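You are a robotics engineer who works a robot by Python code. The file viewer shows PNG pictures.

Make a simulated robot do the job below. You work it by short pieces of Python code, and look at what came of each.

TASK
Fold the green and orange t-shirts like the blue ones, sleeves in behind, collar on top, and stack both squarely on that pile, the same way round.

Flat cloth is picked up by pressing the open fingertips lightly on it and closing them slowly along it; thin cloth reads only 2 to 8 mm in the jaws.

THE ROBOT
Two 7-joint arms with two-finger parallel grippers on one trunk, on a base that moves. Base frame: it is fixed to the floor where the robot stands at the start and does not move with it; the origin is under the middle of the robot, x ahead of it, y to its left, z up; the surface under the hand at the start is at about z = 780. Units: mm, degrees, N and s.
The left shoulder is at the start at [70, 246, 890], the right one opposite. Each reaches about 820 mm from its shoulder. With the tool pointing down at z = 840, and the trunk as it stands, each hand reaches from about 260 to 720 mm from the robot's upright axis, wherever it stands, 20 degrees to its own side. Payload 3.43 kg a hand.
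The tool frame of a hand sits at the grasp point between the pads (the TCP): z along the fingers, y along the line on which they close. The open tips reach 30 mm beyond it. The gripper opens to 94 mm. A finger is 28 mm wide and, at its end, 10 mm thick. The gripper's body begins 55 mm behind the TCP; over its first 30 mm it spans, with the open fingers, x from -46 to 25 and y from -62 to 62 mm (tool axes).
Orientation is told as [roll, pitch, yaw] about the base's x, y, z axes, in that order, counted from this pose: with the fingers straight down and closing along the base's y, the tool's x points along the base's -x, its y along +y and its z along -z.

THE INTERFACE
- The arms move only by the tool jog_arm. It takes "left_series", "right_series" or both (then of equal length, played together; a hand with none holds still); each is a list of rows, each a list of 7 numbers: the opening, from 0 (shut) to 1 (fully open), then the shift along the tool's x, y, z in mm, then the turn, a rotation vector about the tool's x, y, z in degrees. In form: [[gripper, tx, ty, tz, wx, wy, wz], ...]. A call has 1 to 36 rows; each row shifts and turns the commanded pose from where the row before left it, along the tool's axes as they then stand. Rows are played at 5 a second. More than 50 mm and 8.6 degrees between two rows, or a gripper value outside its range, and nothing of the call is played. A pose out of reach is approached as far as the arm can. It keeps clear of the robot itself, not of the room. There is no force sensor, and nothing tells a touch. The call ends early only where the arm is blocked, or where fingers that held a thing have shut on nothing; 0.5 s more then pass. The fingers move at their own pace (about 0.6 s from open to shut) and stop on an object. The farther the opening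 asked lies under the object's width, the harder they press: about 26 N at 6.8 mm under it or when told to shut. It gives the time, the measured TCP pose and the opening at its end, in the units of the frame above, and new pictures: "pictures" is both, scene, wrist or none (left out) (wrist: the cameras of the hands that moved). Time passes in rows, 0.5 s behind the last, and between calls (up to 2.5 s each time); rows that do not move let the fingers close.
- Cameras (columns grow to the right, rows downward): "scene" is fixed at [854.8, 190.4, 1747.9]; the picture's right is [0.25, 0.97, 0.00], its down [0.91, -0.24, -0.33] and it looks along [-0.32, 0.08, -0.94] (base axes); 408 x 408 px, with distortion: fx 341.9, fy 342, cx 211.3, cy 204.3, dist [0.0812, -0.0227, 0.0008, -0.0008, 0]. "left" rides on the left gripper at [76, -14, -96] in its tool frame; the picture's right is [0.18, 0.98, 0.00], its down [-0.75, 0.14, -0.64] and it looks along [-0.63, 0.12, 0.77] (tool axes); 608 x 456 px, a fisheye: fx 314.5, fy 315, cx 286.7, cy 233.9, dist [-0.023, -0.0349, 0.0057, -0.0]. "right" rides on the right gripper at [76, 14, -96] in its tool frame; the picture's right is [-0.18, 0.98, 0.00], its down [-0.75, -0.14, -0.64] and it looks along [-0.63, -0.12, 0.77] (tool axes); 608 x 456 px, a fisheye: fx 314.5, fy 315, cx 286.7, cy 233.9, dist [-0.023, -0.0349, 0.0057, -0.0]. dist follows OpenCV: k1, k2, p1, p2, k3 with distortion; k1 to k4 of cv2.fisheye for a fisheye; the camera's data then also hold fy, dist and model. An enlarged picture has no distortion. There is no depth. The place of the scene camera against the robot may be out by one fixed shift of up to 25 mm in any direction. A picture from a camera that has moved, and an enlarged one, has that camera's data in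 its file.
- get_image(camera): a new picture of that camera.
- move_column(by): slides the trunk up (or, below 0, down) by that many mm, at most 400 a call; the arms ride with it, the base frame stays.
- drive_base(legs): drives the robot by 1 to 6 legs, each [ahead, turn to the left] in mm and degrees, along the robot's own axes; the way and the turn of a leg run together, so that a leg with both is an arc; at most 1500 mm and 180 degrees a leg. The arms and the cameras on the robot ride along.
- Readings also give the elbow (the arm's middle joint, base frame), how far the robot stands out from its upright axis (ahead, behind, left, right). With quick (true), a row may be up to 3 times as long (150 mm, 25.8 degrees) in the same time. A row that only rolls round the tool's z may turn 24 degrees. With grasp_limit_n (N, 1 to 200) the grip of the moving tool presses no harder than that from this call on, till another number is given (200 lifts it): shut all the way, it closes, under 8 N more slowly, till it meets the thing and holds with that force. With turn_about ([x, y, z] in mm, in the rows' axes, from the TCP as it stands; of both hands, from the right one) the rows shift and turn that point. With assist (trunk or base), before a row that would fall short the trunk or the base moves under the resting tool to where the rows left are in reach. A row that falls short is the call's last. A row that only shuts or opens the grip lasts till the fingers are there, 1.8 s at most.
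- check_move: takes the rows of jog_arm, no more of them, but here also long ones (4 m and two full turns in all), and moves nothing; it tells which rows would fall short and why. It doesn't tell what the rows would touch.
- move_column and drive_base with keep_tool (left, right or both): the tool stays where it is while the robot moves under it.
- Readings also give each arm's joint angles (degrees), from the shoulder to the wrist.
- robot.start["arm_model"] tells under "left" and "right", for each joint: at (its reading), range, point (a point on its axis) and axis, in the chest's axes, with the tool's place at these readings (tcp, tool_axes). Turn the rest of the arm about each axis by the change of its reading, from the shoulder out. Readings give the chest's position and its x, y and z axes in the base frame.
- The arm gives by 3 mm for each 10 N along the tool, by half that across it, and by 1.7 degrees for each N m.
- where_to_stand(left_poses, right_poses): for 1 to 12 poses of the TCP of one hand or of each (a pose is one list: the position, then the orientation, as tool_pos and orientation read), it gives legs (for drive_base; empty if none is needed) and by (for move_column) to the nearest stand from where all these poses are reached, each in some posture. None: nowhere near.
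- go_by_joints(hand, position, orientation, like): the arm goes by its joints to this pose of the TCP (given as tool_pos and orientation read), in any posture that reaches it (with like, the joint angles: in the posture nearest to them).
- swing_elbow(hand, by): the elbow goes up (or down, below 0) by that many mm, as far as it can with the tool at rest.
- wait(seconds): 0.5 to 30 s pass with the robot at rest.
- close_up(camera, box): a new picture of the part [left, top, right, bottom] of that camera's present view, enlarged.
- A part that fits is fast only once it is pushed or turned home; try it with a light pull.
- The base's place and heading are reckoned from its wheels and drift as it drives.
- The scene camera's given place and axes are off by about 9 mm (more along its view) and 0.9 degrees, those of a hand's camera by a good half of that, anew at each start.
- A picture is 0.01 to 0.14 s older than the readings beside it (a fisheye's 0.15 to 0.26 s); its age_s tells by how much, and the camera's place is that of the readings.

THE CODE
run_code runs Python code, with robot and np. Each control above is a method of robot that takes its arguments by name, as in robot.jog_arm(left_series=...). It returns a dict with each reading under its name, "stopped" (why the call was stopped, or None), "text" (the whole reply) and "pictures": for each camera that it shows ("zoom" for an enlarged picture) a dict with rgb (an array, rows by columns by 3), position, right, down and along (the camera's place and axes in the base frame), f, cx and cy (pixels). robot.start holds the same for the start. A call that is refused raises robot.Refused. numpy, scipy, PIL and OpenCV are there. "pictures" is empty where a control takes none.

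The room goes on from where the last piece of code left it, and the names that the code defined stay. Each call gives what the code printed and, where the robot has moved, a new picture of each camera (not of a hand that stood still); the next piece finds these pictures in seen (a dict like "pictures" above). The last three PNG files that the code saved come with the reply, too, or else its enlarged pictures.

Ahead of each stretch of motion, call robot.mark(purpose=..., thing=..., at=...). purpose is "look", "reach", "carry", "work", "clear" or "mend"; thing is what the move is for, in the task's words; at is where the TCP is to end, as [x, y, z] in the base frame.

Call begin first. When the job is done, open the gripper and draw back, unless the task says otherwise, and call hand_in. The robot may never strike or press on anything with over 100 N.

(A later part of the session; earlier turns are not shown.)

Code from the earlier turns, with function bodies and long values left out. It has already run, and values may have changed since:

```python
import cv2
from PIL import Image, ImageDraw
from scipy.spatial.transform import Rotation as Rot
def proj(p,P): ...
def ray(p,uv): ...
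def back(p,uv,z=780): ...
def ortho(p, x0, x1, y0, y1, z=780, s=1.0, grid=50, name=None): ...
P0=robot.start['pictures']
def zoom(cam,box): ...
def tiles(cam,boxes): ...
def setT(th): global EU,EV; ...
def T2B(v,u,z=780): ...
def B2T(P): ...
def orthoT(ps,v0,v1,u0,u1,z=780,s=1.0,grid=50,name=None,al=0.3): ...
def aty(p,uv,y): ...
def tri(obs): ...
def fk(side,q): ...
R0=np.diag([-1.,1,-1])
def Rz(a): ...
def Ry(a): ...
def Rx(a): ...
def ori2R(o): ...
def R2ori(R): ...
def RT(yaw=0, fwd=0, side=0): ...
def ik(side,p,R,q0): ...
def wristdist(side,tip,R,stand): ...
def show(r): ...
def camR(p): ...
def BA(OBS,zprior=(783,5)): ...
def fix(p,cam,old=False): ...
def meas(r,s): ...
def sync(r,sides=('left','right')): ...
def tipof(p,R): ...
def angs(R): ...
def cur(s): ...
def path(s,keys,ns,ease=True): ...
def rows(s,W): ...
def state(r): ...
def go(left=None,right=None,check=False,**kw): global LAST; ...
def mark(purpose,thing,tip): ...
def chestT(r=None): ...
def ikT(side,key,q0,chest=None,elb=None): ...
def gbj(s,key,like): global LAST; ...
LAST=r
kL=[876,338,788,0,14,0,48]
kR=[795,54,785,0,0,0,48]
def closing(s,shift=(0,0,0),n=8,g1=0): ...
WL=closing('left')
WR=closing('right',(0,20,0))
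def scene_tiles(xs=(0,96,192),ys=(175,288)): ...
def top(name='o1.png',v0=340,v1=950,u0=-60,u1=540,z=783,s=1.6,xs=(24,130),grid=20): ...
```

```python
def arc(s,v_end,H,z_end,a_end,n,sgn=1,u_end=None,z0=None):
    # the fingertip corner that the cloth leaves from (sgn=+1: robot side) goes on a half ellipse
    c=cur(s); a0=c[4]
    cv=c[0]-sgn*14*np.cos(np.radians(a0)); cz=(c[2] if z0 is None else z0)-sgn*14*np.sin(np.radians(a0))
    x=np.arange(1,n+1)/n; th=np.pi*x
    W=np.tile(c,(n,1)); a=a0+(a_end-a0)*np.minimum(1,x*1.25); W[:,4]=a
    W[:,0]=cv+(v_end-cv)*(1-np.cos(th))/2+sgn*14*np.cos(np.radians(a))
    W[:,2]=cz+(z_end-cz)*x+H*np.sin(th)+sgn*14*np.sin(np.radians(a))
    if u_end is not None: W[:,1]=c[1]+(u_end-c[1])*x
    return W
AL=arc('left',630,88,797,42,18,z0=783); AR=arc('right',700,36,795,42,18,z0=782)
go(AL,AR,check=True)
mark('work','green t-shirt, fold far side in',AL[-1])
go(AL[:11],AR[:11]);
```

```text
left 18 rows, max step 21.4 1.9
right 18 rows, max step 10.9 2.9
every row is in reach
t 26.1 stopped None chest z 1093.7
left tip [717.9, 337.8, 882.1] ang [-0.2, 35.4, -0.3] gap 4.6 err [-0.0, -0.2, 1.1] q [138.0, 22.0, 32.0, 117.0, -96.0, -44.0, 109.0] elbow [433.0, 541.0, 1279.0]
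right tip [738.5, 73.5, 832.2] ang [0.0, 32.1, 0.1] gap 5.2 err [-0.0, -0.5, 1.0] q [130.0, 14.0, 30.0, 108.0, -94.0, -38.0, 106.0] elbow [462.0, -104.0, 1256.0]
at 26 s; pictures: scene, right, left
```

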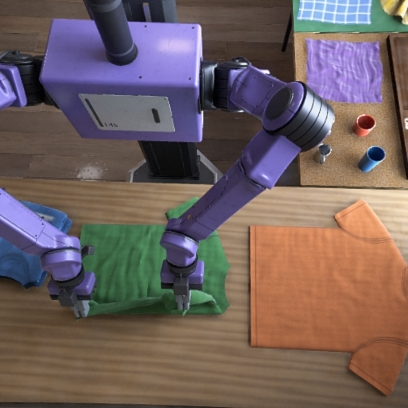

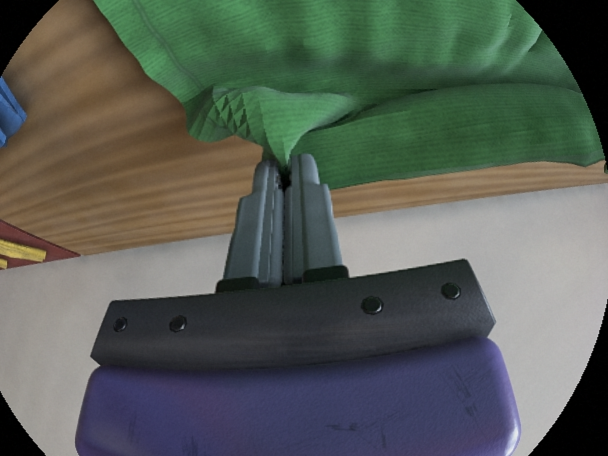

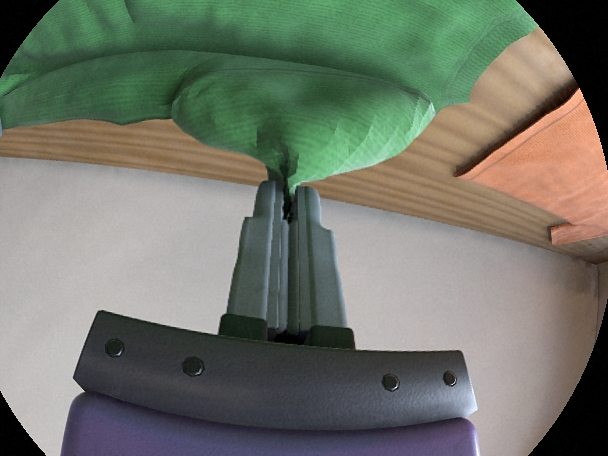

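```python
top(); a=zoom('scene',[60,235,240,335])
```

```text
at 27 s; pictures: o1.png
```

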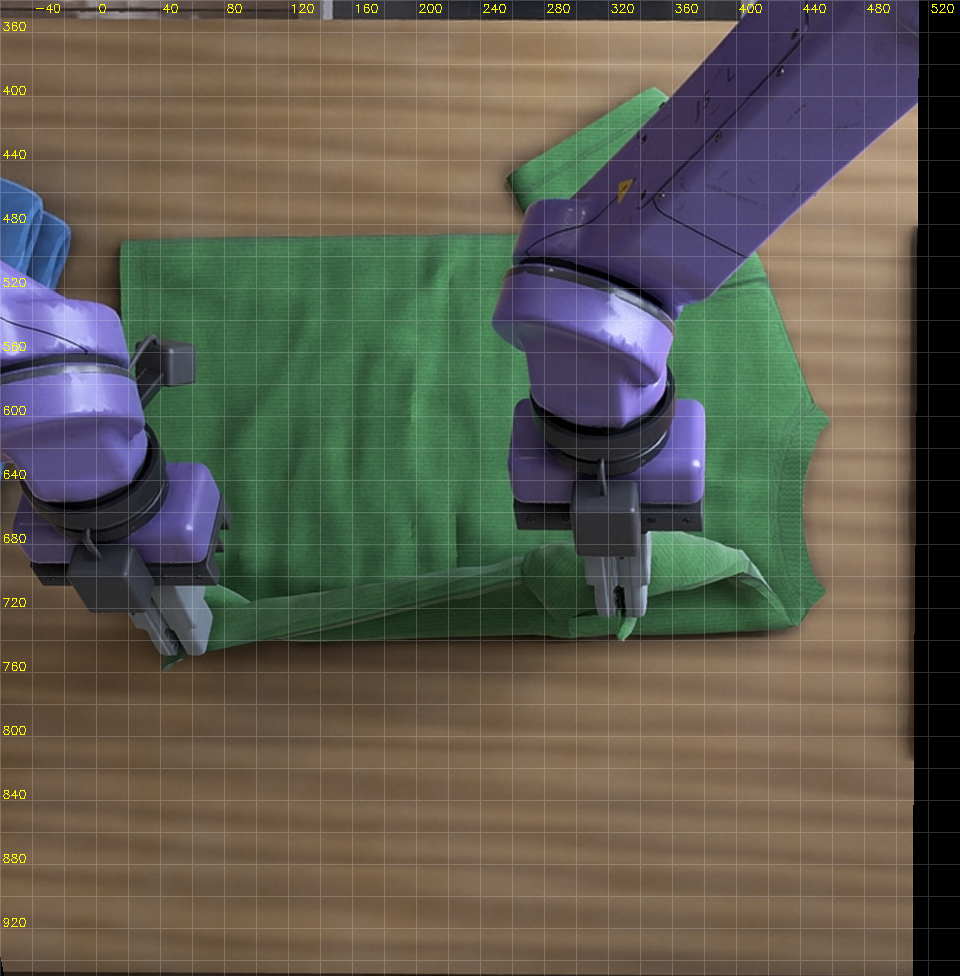

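```python
def big(cam,box,name='o2.png',n=2):
    # sharp large view of a box, from n x n enlarged tiles
    p0=fix(robot.get_image(camera=cam)['pictures'][cam],cam)
    x0,y0,x1,y1=box; w=(x1-x0)/n; h=(y1-y0)/n; H,Wd=p0['rgb'].shape[:2]
    ps=[fix(zoom(cam,[max(0,x0+i*w-6),max(0,y0+j*h-6),min(Wd,x0+(i+1)*w+6),min(H,y0+(j+1)*h+6)]),cam) for i in range(n) for j in range(n)]
    s=1100/(x1-x0); X,Y=np.meshgrid(np.arange(x0,x1,1/s),np.arange(y0,y1,1/s))
    P=(p0['position']+500*ray(p0,np.stack([X,Y],-1).reshape(-1,2))).reshape(X.shape+(3,))
    im=np.zeros(X.shape+(3,),np.uint8); best=np.zeros(X.shape)
    for p in ps:
        uv=proj(p,P).astype(np.float32); hh,ww=p['rgb'].shape[:2]
        m=np.minimum(np.minimum(uv[...,0],ww-1-uv[...,0]),np.minimum(uv[...,1],hh-1-uv[...,1]))
        r=cv2.remap(p['rgb'],uv[...,0],uv[...,1],cv2.INTER_CUBIC); k=m>best; im[k]=r[k]; best[k]=m[k]
    Image.fromarray(im).save(name)
big('scene',[60,235,240,335])
```

```text
at 27 s; pictures: o2.png
```

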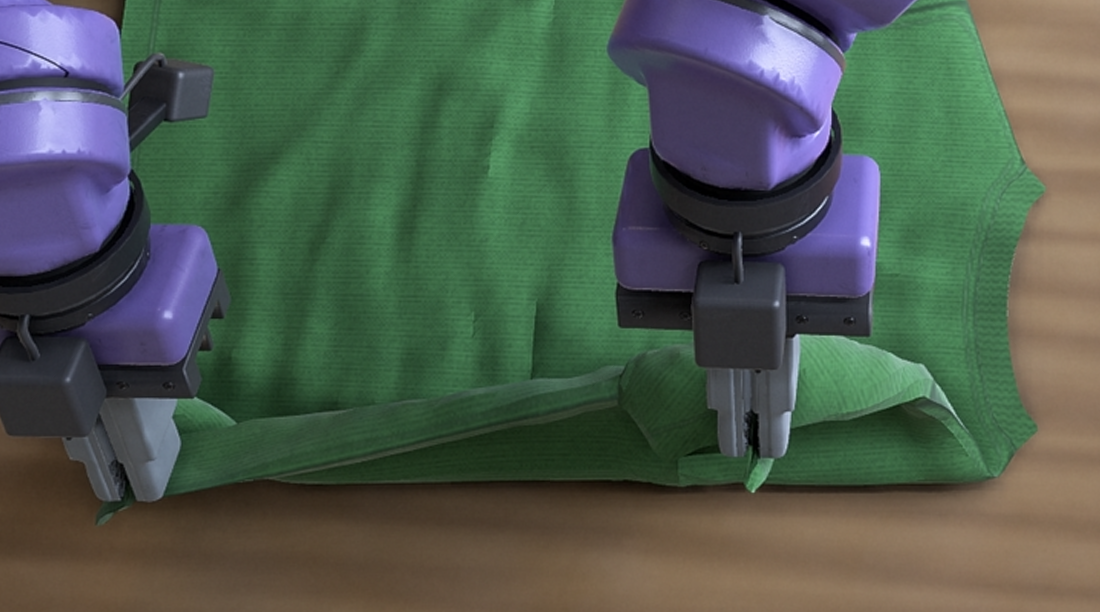

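```python
go(AL[11:16],AR[11:16]); top(); big('scene',[60,225,240,325])
```

```text
t 28.0 stopped None chest z 1094.2
left tip [647.6, 338.4, 835.9] ang [-0.3, 42.1, 0.2] gap 4.6 err [0.1, 0.4, 1.4] q [132.0, 24.0, 31.0, 133.0, -122.0, -60.0, 143.0] elbow [449.0, 548.0, 1257.0]
right tip [713.1, 74.3, 815.9] ang [0.2, 41.9, 0.0] gap 5.2 err [0.3, 0.3, 0.6] q [127.0, 16.0, 30.0, 118.0, -122.0, -50.0, 138.0] elbow [470.0, -111.0, 1244.0]
at 28 s; pictures: scene, right, left, o1.png, o2.png
```

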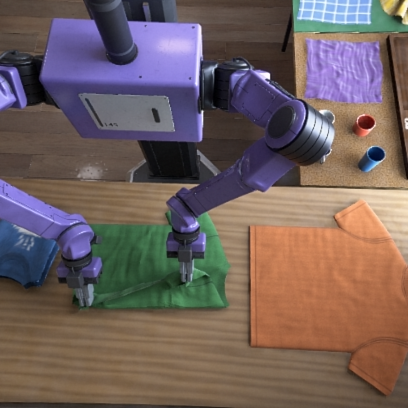

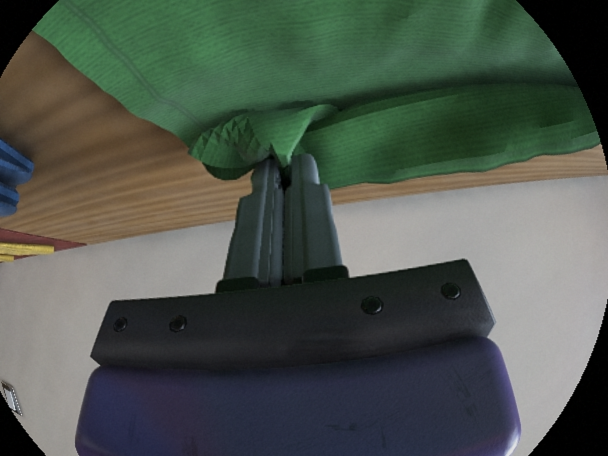

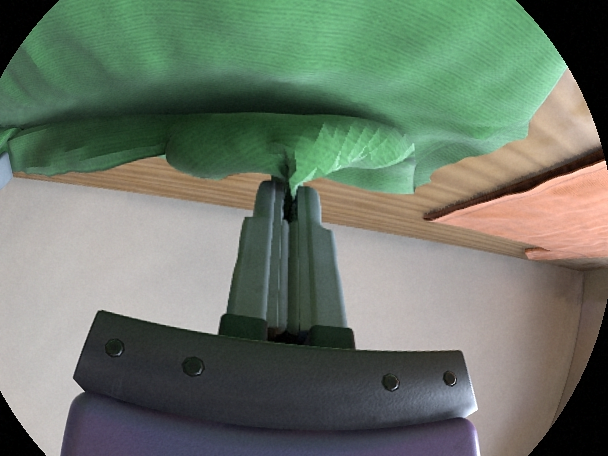

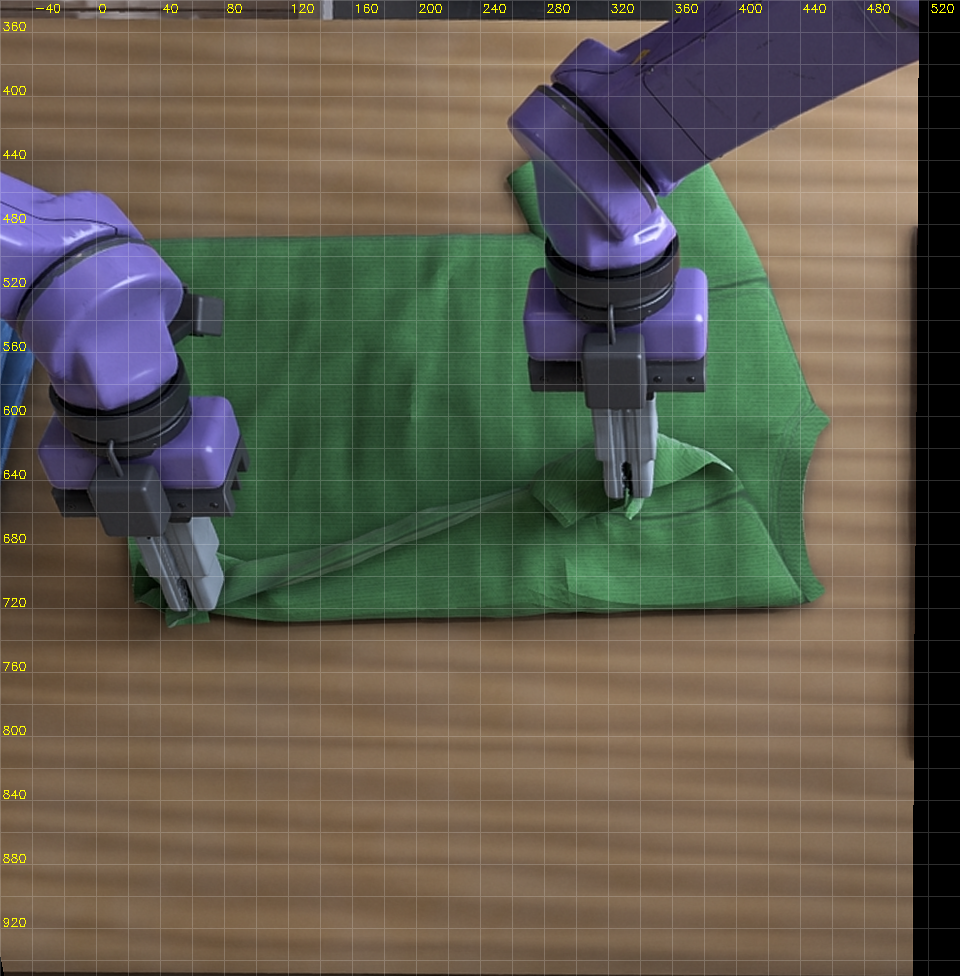

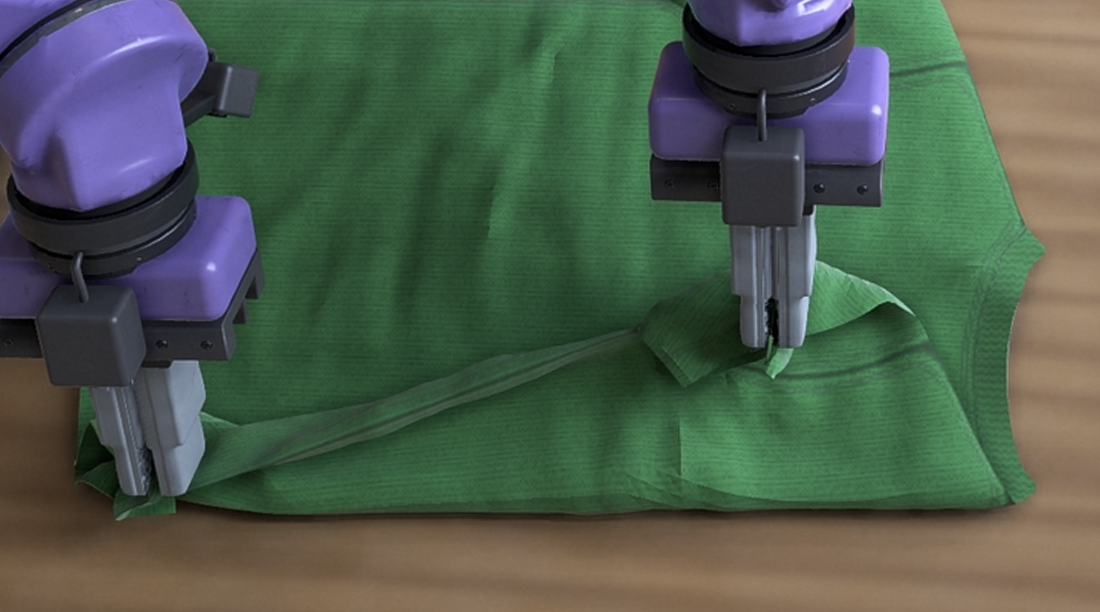

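```python
kL=[684,338,846,0,55,0,0]; kR=[728,73,838,0,60,0,0]
WL=path('left',[kL],[5]); WR=path('right',[kR],[5])
r=go(WL,WR,check=True)
if 'every row' in r['text']:
    mark('work','green t-shirt, fold far side in',kL); go(WL,WR); top(); big('scene',[60,225,240,325])
```

```text
left 5 rows, max step 8.1 3.2
right 5 rows, max step 4.5 4.5
every row is in reach
t 29.9 stopped None chest z 1093.4
left tip [683.8, 338.7, 847.2] ang [-0.4, 54.8, 0.3] gap 4.6 err [-0.2, 0.7, 1.2] q [126.0, 24.0, 31.0, 130.0, -134.0, -72.0, 155.0] elbow [463.0, 547.0, 1235.0]
right tip [727.8, 73.1, 839.4] ang [0.2, 60.1, -0.0] gap 5.2 err [-0.2, 0.1, 1.4] q [120.0, 20.0, 33.0, 121.0, -138.0, -74.0, 156.0] elbow [481.0, -133.0, 1209.0]
at 30 s; pictures: scene, right, left, o1.png, o2.png
```

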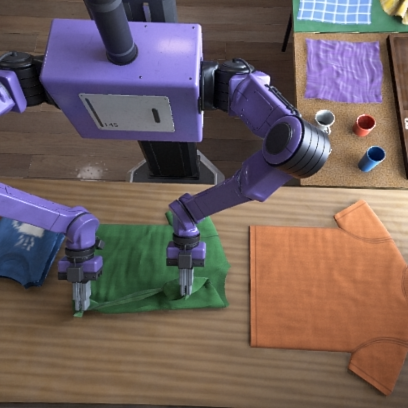

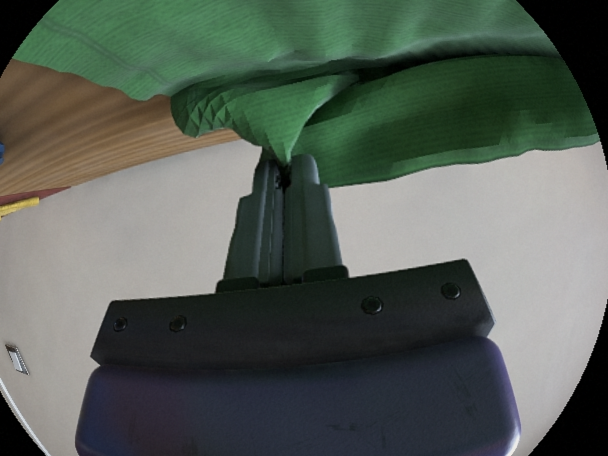

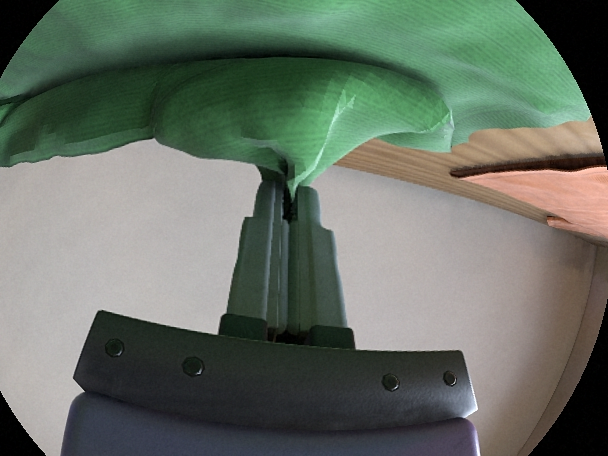

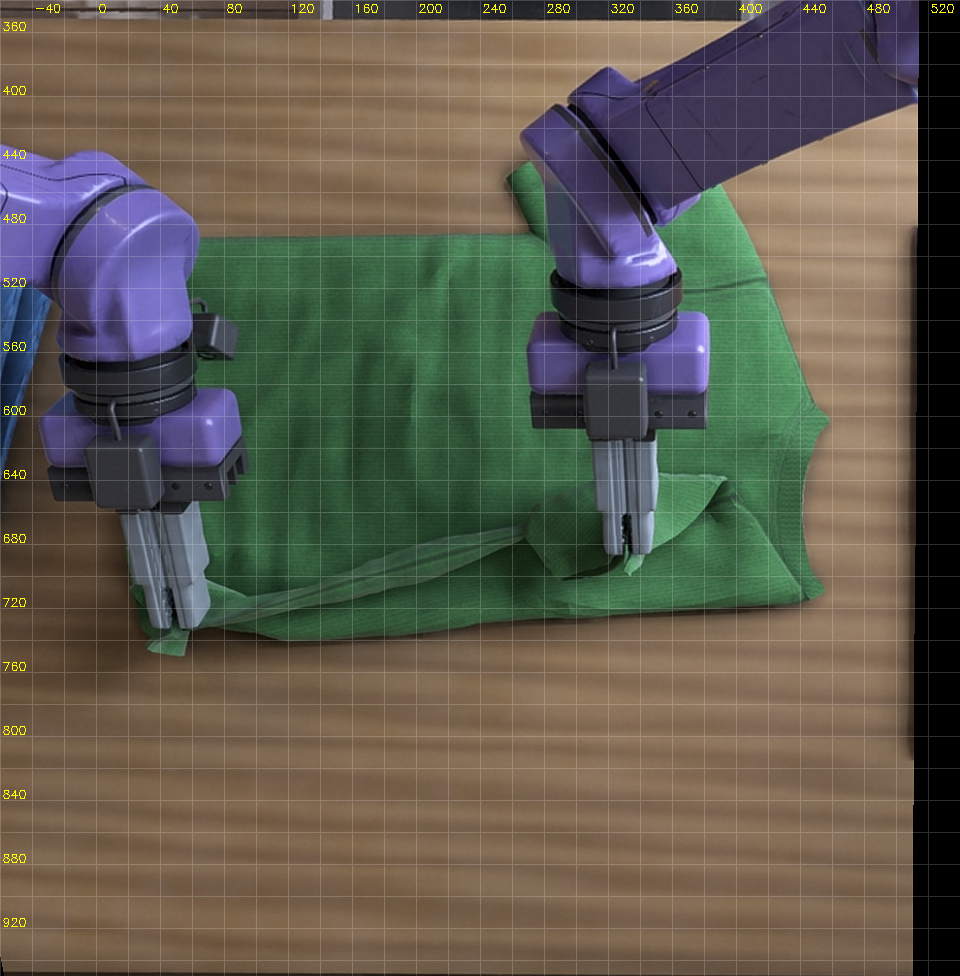

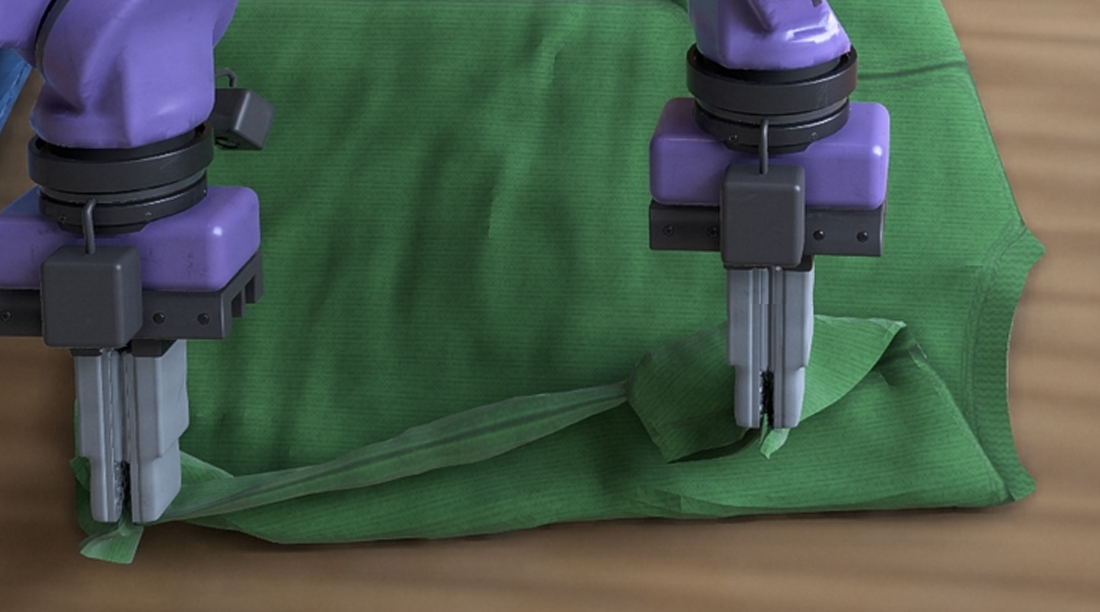

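```python
kL=[752,338,912,0,70,0,0]
WL=path('left',[[715,338,890,0,63,0,0],kL],[3,4])
r=go(WL,None,check=True)
if 'every row' in r['text']:
    mark('mend','green t-shirt, far fold line',kL); go(WL,None); top(); big('scene',[60,235,240,335])
```

```text
left 7 rows, max step 19.2 3.0
every row is in reach
t 31.8 stopped None chest z 1093.4
left tip [751.9, 338.3, 912.7] ang [-1.1, 69.8, 0.8] gap 4.6 err [-0.1, 0.3, 0.7] q [127.0, 24.0, 32.0, 124.0, -141.0, -77.0, 157.0] elbow [461.0, 548.0, 1237.0]
right tip [727.9, 73.1, 839.2] ang [0.2, 60.1, -0.0] gap 5.2 err [-0.1, 0.1, 1.2] q [120.0, 20.0, 33.0, 121.0, -138.0, -74.0, 156.0] elbow [481.0, -133.0, 1209.0]
at 32 s; pictures: scene, left, o1.png, o2.png
```

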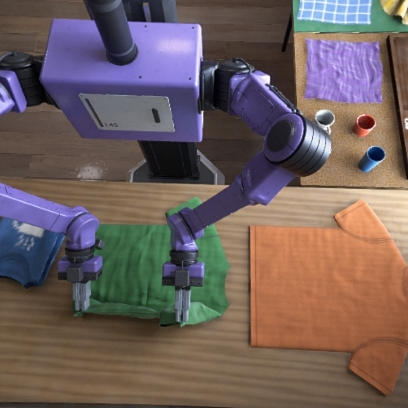

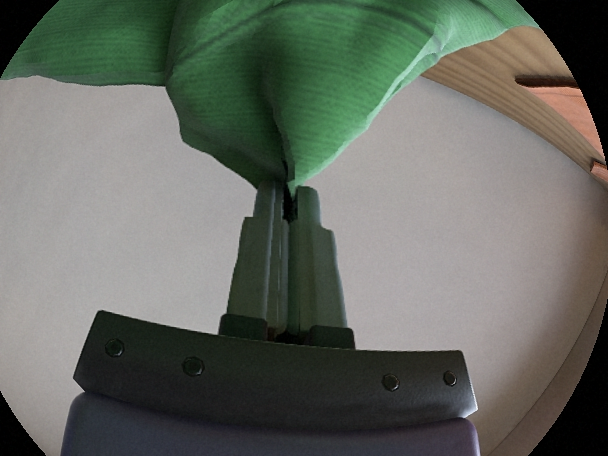

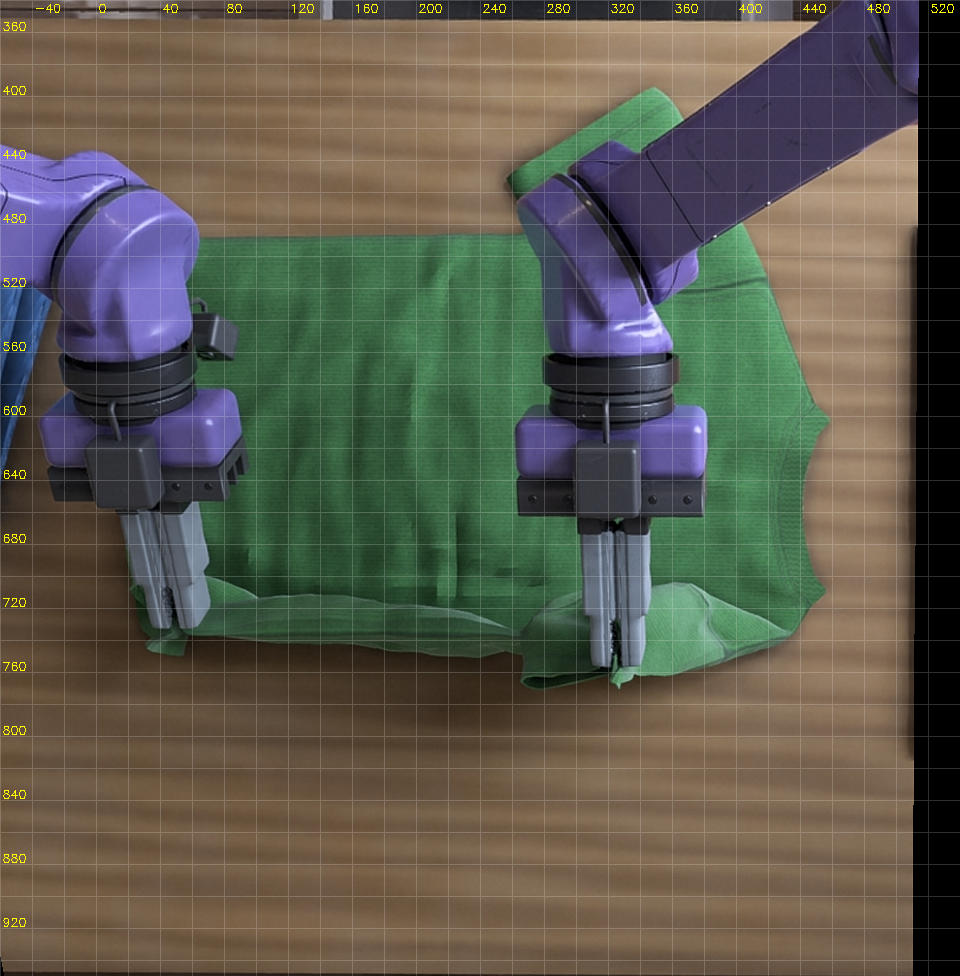

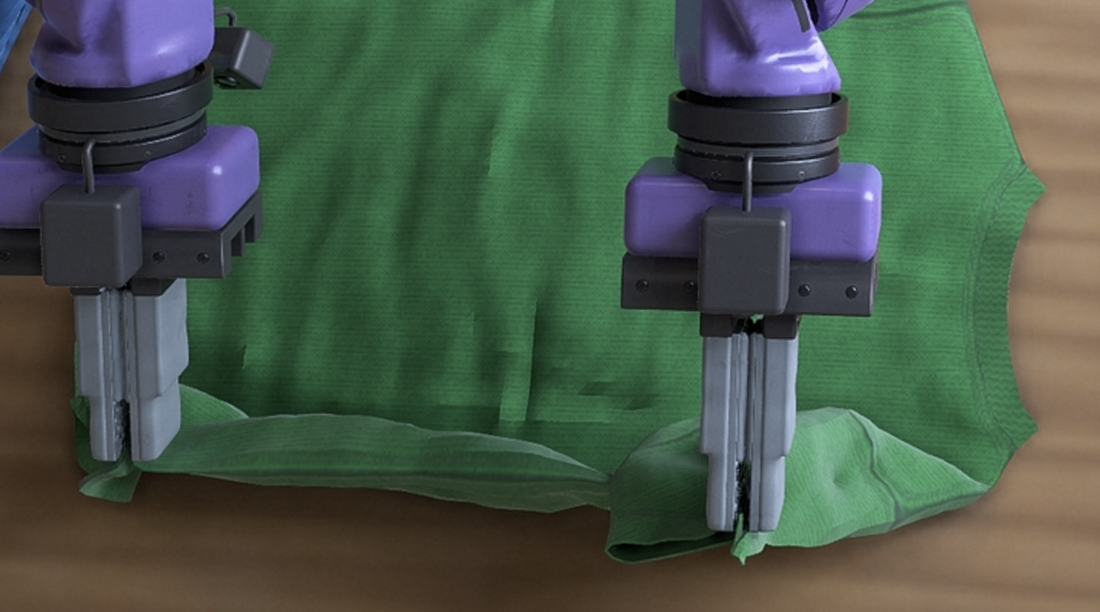

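```python
WL=path('left',[[708,338,905,0,70,0,0],[678,338,880,0,69,0,0],[668,338,862,0,67,0,0]],[3,3,2])
WR=path('right',[[720,72,830,0,58,0,0]],[8])
mark('work','green t-shirt, fold far side in',WL[-1])
go(WL,WR)
WL=path('left',[[668,338,862,0,67,0,14],[668,338,862,0,67,0,14],[635,338,846,0,60,0,14],[580,338,836,0,52,0,30]],[1,1,2,3])
WR=path('right',[[720,72,830,0,58,0,14],[720,72,830,0,58,0,14],[695,70,816,0,53,0,14],[645,68,812,0,45,0,30]],[1,1,2,3])
go(WL,WR); top(); big('scene',[60,225,240,325])
```

```text
t 34.1 stopped None chest z 1093.8
left tip [668.1, 338.9, 863.4] ang [-0.7, 67.0, 0.4] gap 4.6 err [0.1, 0.9, 1.4] q [115.0, 32.0, 36.0, 135.0, -142.0, -96.0, 161.0] elbow [471.0, 584.0, 1180.0]
right tip [720.2, 72.7, 830.9] ang [0.2, 58.1, 0.0] gap 5.2 err [0.2, 0.7, 0.9] q [119.0, 20.0, 33.0, 122.0, -138.0, -73.0, 156.0] elbow [481.0, -133.0, 1208.0]
t 40.8 stopped None chest z 1093.8
left tip [599.7, 338.1, 838.4] ang [-0.1, 54.4, 0.2] gap 30.0 err [19.7, 0.1, 2.4] q [116.0, 33.0, 38.0, 144.0, -131.0, -95.0, 159.0] elbow [467.0, 589.0, 1184.0]
right tip [645.2, 68.2, 813.5] ang [-0.5, 45.2, 0.4] gap 30.0 err [0.2, 0.2, 1.5] q [124.0, 23.0, 33.0, 132.0, -128.0, -68.0, 151.0] elbow [468.0, -144.0, 1228.0]
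at 41 s; pictures: scene, right, left, o1.png, o2.png
```

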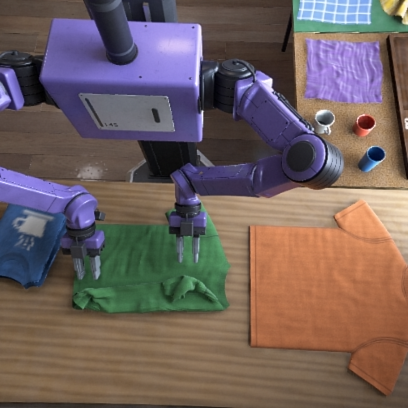

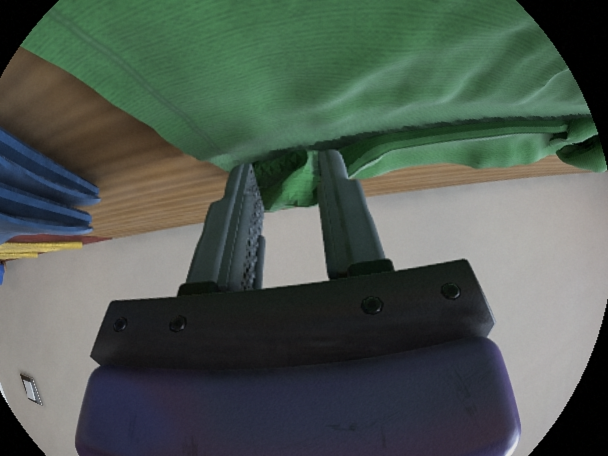

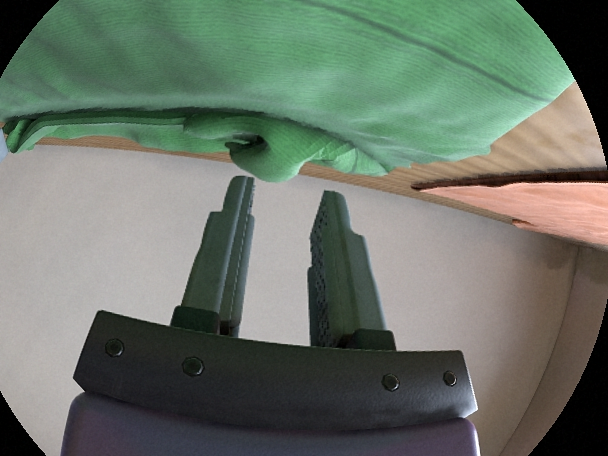

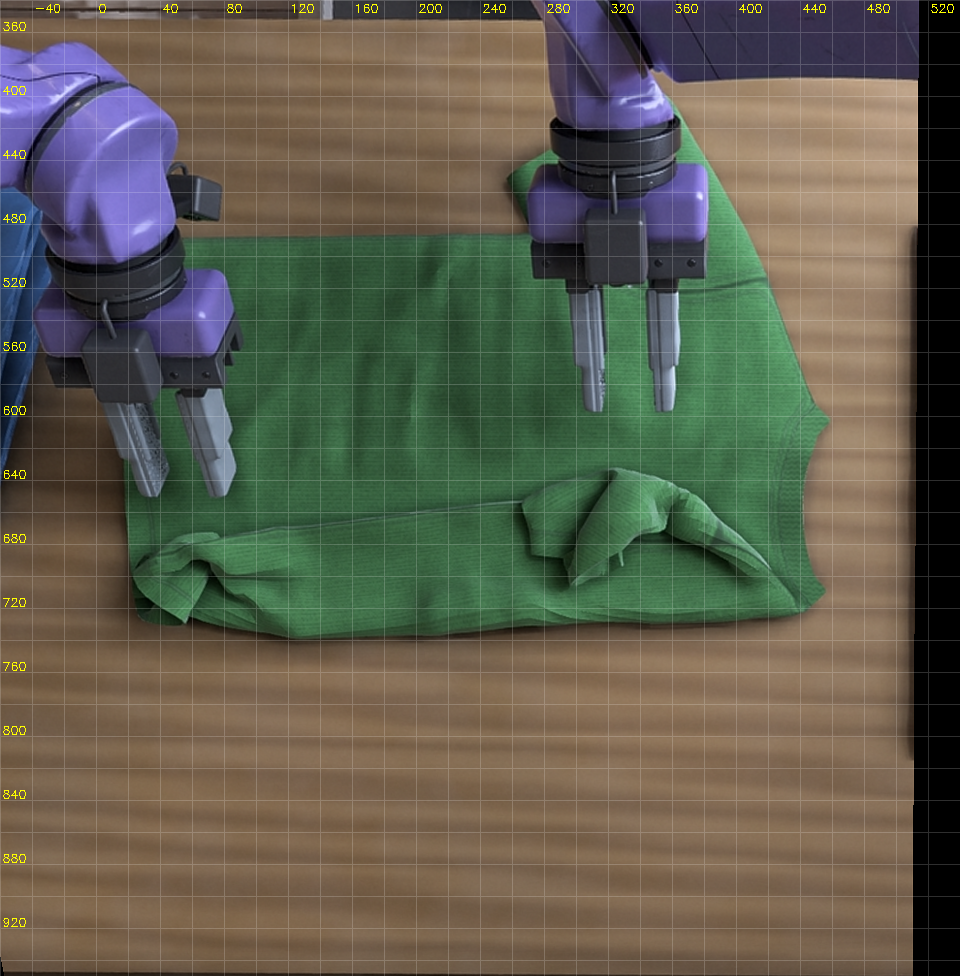

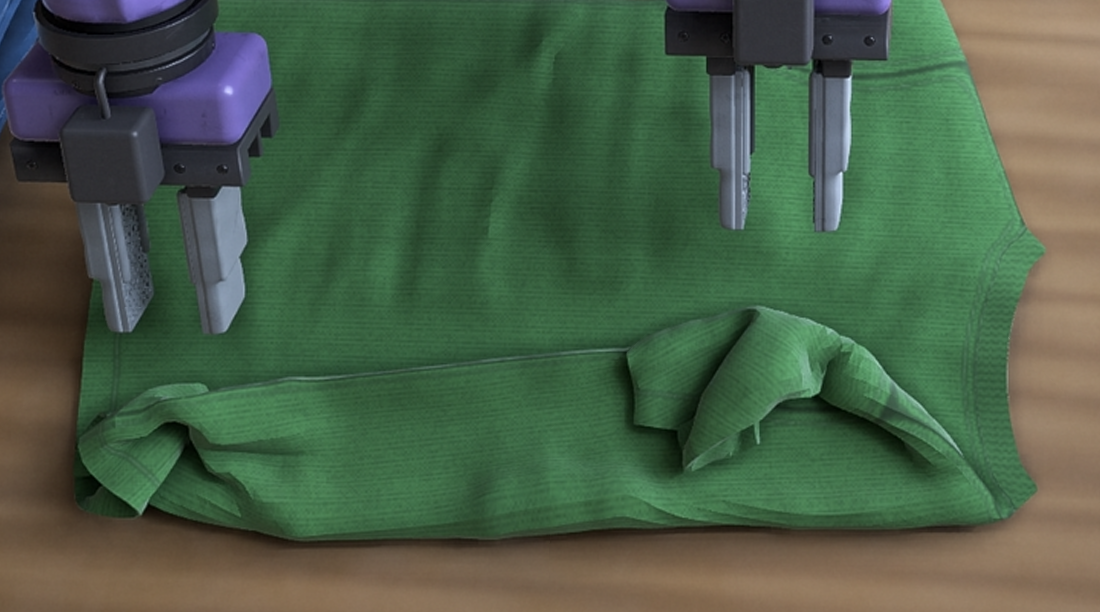

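```python
sync(LAST)
def run(left=None,right=None,**kw):
    r=robot.check_move(**{s+'_series':rows(s,W)[0] for s,W in (('left',left),('right',right)) if W is not None})
    if 'every row' not in r['text']:
        print('NOT RUN:',r['text']); return None
    return go(left,right,**kw)
kL=[690,312,865,-90,0,0,40]; kR=[712,48,860,90,0,0,40]
mark('mend','green t-shirt, far sleeve and hem corner',kL)
WL=path('left',[[655,325,866,-45,26,0,36],kL],[8,8]); WR=path('right',[[680,58,852,45,22,0,36],kR],[8,8])
run(WL,WR);
```

```text
NOT RUN: left hand would fall short: row 14, 15, 16 (row 14: the arm would meet the robot's body; short by 5.0 mm and 6.0 degrees; another posture of the arm reaches the last pose; with assist the robot looks for a place from which the rows are in reach)
right hand would fall short: row 14, 15, 16 (row 14: the arm would meet the robot's body; short by 4.0 mm and 5.0 degrees; another posture of the arm reaches the last pose; with assist the robot looks for a place from which the rows are in reach)
at 41 s; pictures: scene
```

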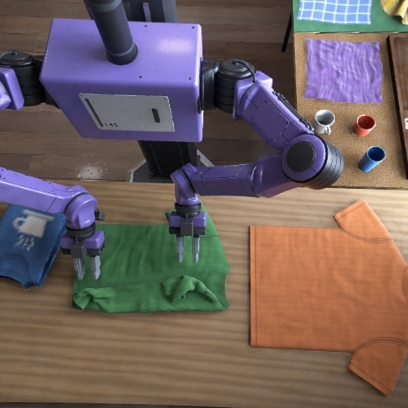

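```python
def chk(left=None,right=None):
    r=robot.check_move(**{s+'_series':rows(s,W)[0] for s,W in (('left',left),('right',right)) if W is not None}); print(r['text'].split('\n')[:2]); return r
chk(WL,None); chk(None,WR)
WL2=path('left',[[655,325,866,45,26,0,36],[690,312,865,90,0,0,40]],[8,8]); WR2=path('right',[[680,58,852,-45,22,0,36],[712,48,860,-90,0,0,40]],[8,8])
chk(WL2,None); chk(None,WR2)
print({k:v for k,v in r.items() if k not in('pictures','text')}.keys())
```

```text
["left hand would fall short: row 14, 15, 16 (row 14: the arm would meet the robot's body; short by 5.0 mm and 6.0 degrees; another posture of the arm reaches the last pose; with assist the robot looks for a place from which the rows are in reach)"]
["right hand would fall short: row 14, 15, 16 (row 14: the arm would meet the robot's body; short by 4.0 mm and 5.0 degrees; another posture of the arm reaches the last pose; with assist the robot looks for a place from which the rows are in reach)"]
['every row is in reach']
['every row is in reach']
dict_keys(['stopped', 'every row is in reach'])
at 41 s; pictures: scene
```

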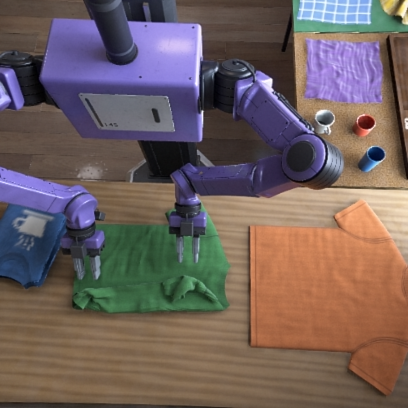

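```python
def ck(left=None,right=None,tag=''):
    r=robot.check_move(**{s+'_series':rows(s,W)[0] for s,W in (('left',left),('right',right)) if W is not None}); t=r['text'].replace('\n',' | '); print(tag,t[:260]); return 'every row' in t
for y in (-90,90):
    q=np.array(LAST['left_joint angles'])
    for k in ([690,312,865,0,0,0],[690,312,865,y/2,0,0],[690,312,865,y,0,0],[670,312,800,y,0,-45*np.sign(y)]):
        q,e,el,w=ikT('left',k,q); print(k,q.round().tolist(),round(e,1))
ck(path('left',[[690,312,865,0,0,0,40],[690,312,865,-90,0,0,40]],[10,14]),tag='vert then yaw')
ck(path('left',[[690,312,865,0,0,0,40],[690,312,865,-180,0,0,40]],[10,24]),tag='vert then yaw')
ck(path('left',[[690,312,800,0,0,0,40],[690,312,800,-90,0,0,40]],[10,14]),tag='low')
ck(path('left',[[690,312,865,-90,0,20,40]],[16]),tag='lean')
ck(path('left',[[690,312,865,-90,15,0,40]],[16]),tag='fwd')
```

```text
[690, 312, 865, 0, 0, 0] [117.0, 25.0, 54.0, 91.0, -42.0, -80.0, 76.0] 0.0
[690, 312, 865, -45.0, 0, 0] [112.0, 28.0, 60.0, 91.0, -45.0, -85.0, 35.0] 0.0
[690, 312, 865, -90, 0, 0] [112.0, 28.0, 60.0, 91.0, -46.0, -85.0, -10.0] 0.0
[670, 312, 800, -90, 0, np.int64(45)] [116.0, 24.0, 39.0, 125.0, -126.0, -70.0, 55.0] 0.0
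[690, 312, 865, 0, 0, 0] [117.0, 25.0, 54.0, 91.0, -42.0, -80.0, 76.0] 0.0
[690, 312, 865, 45.0, 0, 0] [124.0, 20.0, 44.0, 91.0, -34.0, -72.0, 114.0] 0.0
[690, 312, 865, 90, 0, 0] [135.0, 3.0, 24.0, 91.0, -10.0, -58.0, 138.0] 0.0
[670, 312, 800, 90, 0, np.int64(-45)] [123.0, 16.0, 33.0, 125.0, 19.0, 64.0, 27.0] 0.0
vert then yaw every row is in reach
vert then yaw every row is in reach
low every row is in reach
lean every row is in reach
fwd every row is in reach
at 41 s; pictures: scene
```

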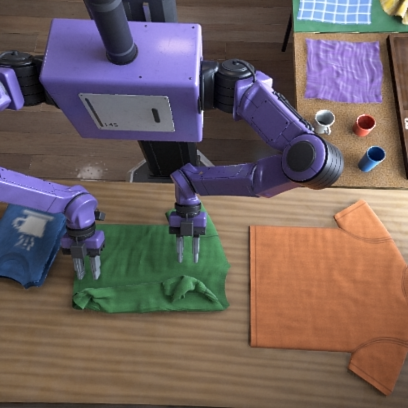

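```python
def RT(yaw=0,fwd=0,side=0):
    # lean of the fingers toward +v (fwd) and +u (side) of the table, then roll about the fingers
    return Ry(-fwd)@Rx(side)@Rz(yaw)@R0
def angs(R):
    e=Rot.from_matrix(R@R0).as_euler('YXZ',degrees=True); return np.array([e[2],-e[0],e[1]])
print(angs(RT(30,20,10)),cur('left').round(1))
WL=path('left',[kL],[17]); WR=path('right',[kR],[17])
run(WL,WR);
```

```text
[30. 20. 10.] [ 5.997e+02  3.381e+02  8.384e+02 -1.000e-01  5.440e+01  1.000e-01
  3.000e+01]
t 44.8 stopped None chest z 1094.1
left tip [690.4, 311.2, 864.5] ang [-90.1, -0.3, -0.2] gap 39.0 err [0.4, -0.8, -0.5] q [117.0, 25.0, 54.0, 91.0, -41.0, -80.0, -15.0] elbow [481.0, 547.0, 1201.0]
right tip [712.1, 47.8, 859.5] ang [90.3, -0.2, -0.2] gap 39.0 err [0.1, -0.2, -0.5] q [120.0, 25.0, 46.0, 87.0, -37.0, -76.0, -24.0] elbow [474.0, -149.0, 1211.0]
at 45 s; pictures: scene, right, left
```

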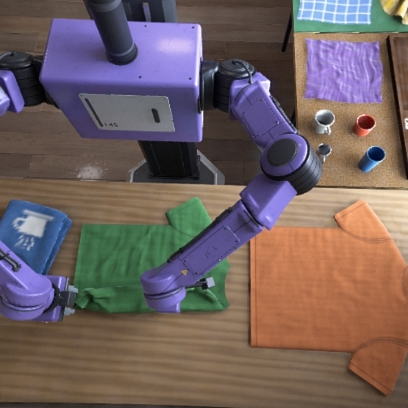

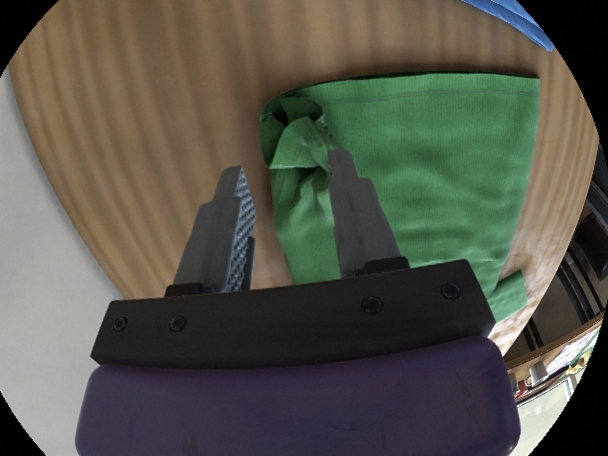

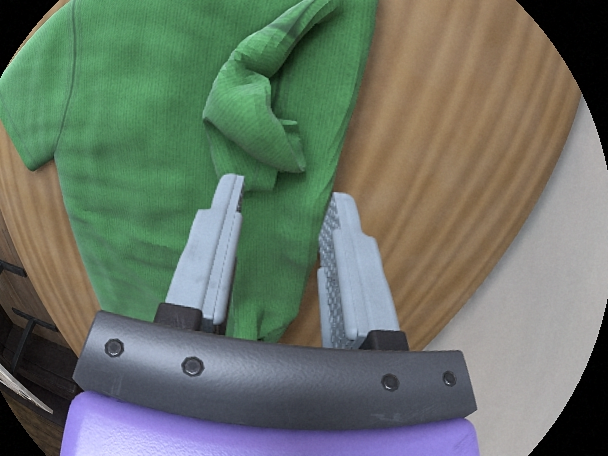

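```python
Za=fix(zoom('left',[180,10,380,210]),'left'); Zb=fix(zoom('right',[240,70,370,200]),'right')
```

```text
at 45 s; pictures: 145_zoom.png, 146_zoom.png
```

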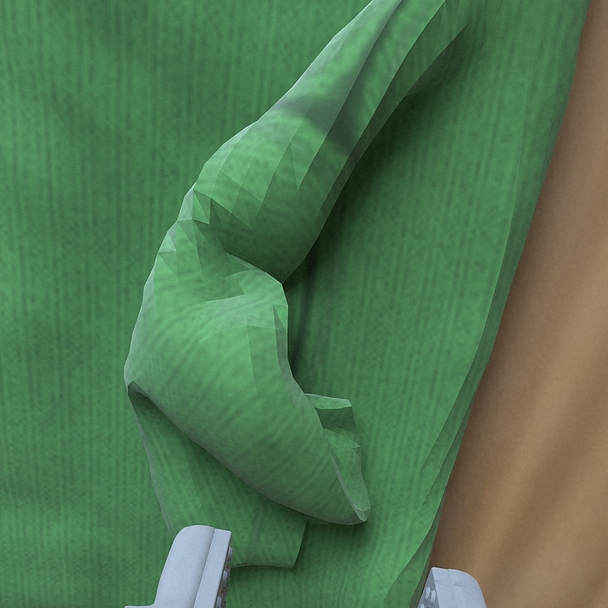

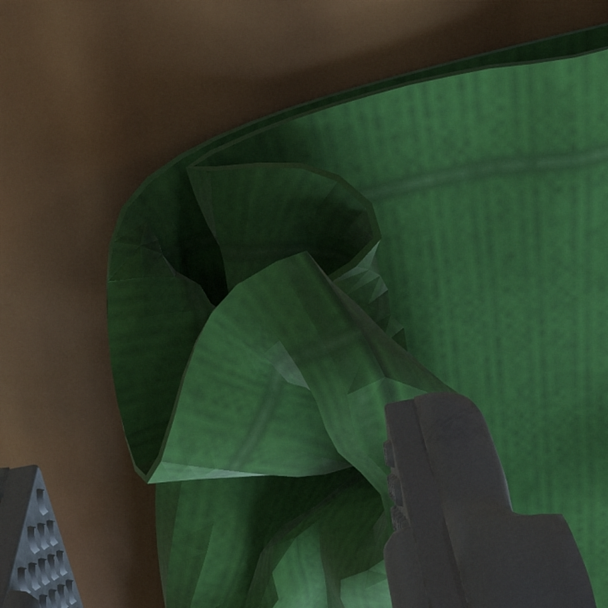

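```python
SC=fix(P0['scene'],'scene')
def tri2(p,uv,vu,z=783):
    X,e=tri([(p,uv),(SC,proj(SC,T2B(vu[0],vu[1],z)))]); return B2T(X).round(1).tolist(),e
print('sleeve tip',tri2(Za,(366,520),(705.5,297)))
print('sleeve bend',tri2(Za,(127,380),(632,322)))
print('sleeve knee',tri2(Za,(284,285),(671,354)))
print('small tip',tri2(Za,(350,401),(693,329)))
print('cuff in',tri2(Za,(293,568),(687,273)))
print('hem corner',tri2(Zb,(147,483),(729.5,57)))
print('hem peak',tri2(Zb,(305,253),(700,24)))
```

```text
sleeve tip ([705.0, 298.5, 801.6], [1.5, 1.5])
sleeve bend ([633.8, 323.3, 797.8], [0.0, 0.0])
sleeve knee ([671.9, 355.0, 804.6], [0.9, 0.9])
small tip ([693.0, 329.8, 797.9], [1.0, 1.0])
cuff in ([686.7, 274.7, 797.0], [1.2, 1.2])
hem corner ([729.7, 65.9, 807.6], [0.3, 0.3])
hem peak ([700.2, 33.9, 808.2], [1.1, 1.1])
at 45 s; pictures: none, as the robot has not moved
```

```python
kL=[693,308,796,-90,0,0,36]; kR=[719,56,800,90,0,0,39]
mark('mend','green t-shirt, far sleeve and hem corner',kL)
run(path('left',[kL],[5]),path('right',[kR],[5]))
Za=fix(zoom('left',[200,100,380,280]),'left'); Zb=fix(zoom('right',[200,70,380,250]),'right')
```

```text
t 46.4 stopped None chest z 1093.4
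left tip [693.1, 308.0, 795.7] ang [-90.1, -0.3, -0.1] gap 36.0 err [0.1, -0.0, -0.3] q [109.0, 23.0, 52.0, 88.0, -48.0, -72.0, -16.0] elbow [497.0, 535.0, 1166.0]
right tip [719.3, 56.3, 799.7] ang [90.4, -0.1, -0.2] gap 39.0 err [0.3, 0.3, -0.3] q [112.0, 21.0, 44.0, 83.0, -41.0, -70.0, -26.0] elbow [492.0, -131.0, 1180.0]
at 46 s; pictures: scene, right, left, 149_zoom.png, 150_zoom.png
```

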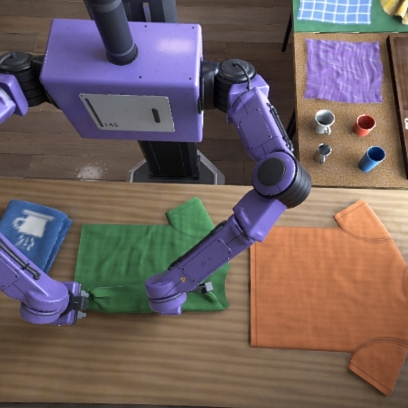

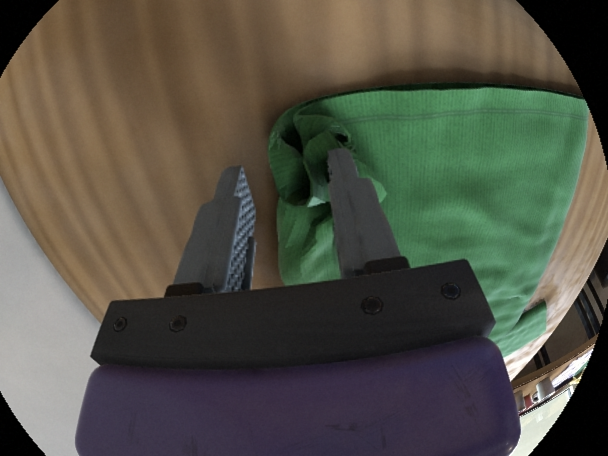

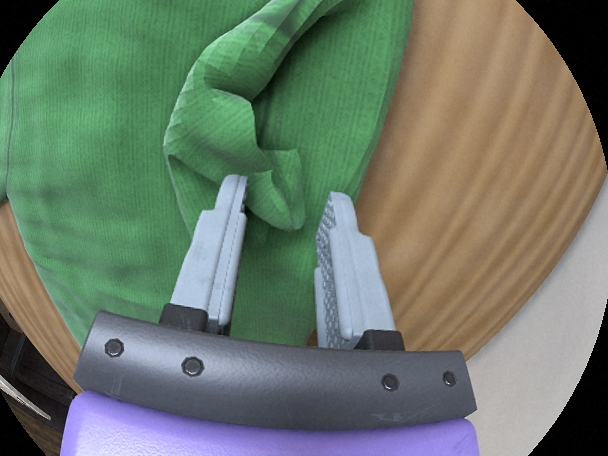

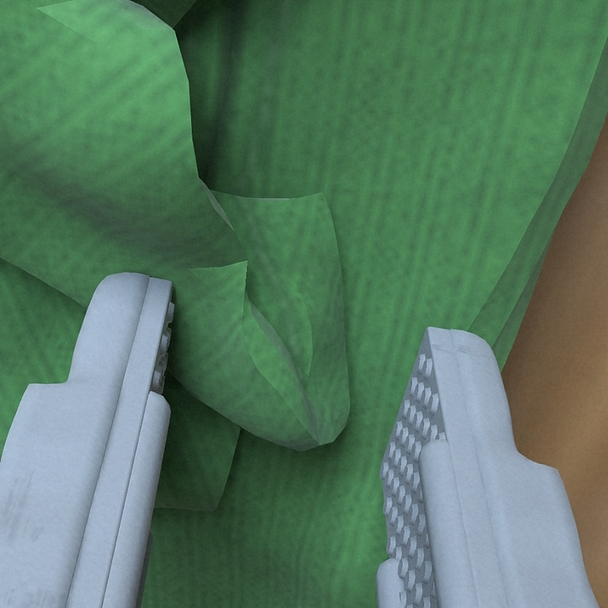

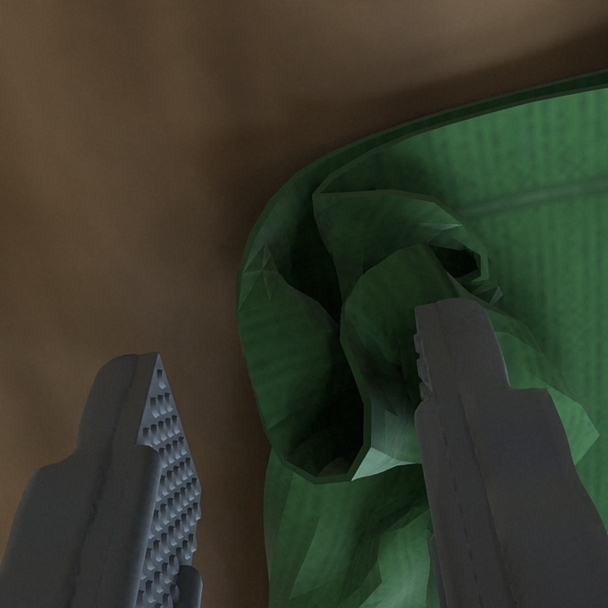

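```python
go(closing('left',(-14,0,0),6),closing('right',(-14,0,0),6))
Za=fix(zoom('left',[200,100,380,280]),'left'); Zb=fix(zoom('right',[200,70,380,250]),'right')
```

```text
t 47.9 stopped None chest z 1093.4
left tip [679.3, 307.7, 796.1] ang [-90.0, -0.2, -0.1] gap 3.4 err [0.3, -0.3, 0.1] q [111.0, 24.0, 51.0, 92.0, -50.0, -71.0, -14.0] elbow [494.0, 540.0, 1172.0]
right tip [705.5, 55.7, 799.5] ang [90.4, -0.1, -0.2] gap 3.1 err [0.5, -0.3, -0.5] q [114.0, 22.0, 44.0, 87.0, -43.0, -68.0, -25.0] elbow [489.0, -137.0, 1187.0]
at 48 s; pictures: scene, right, left, 153_zoom.png, 154_zoom.png
```

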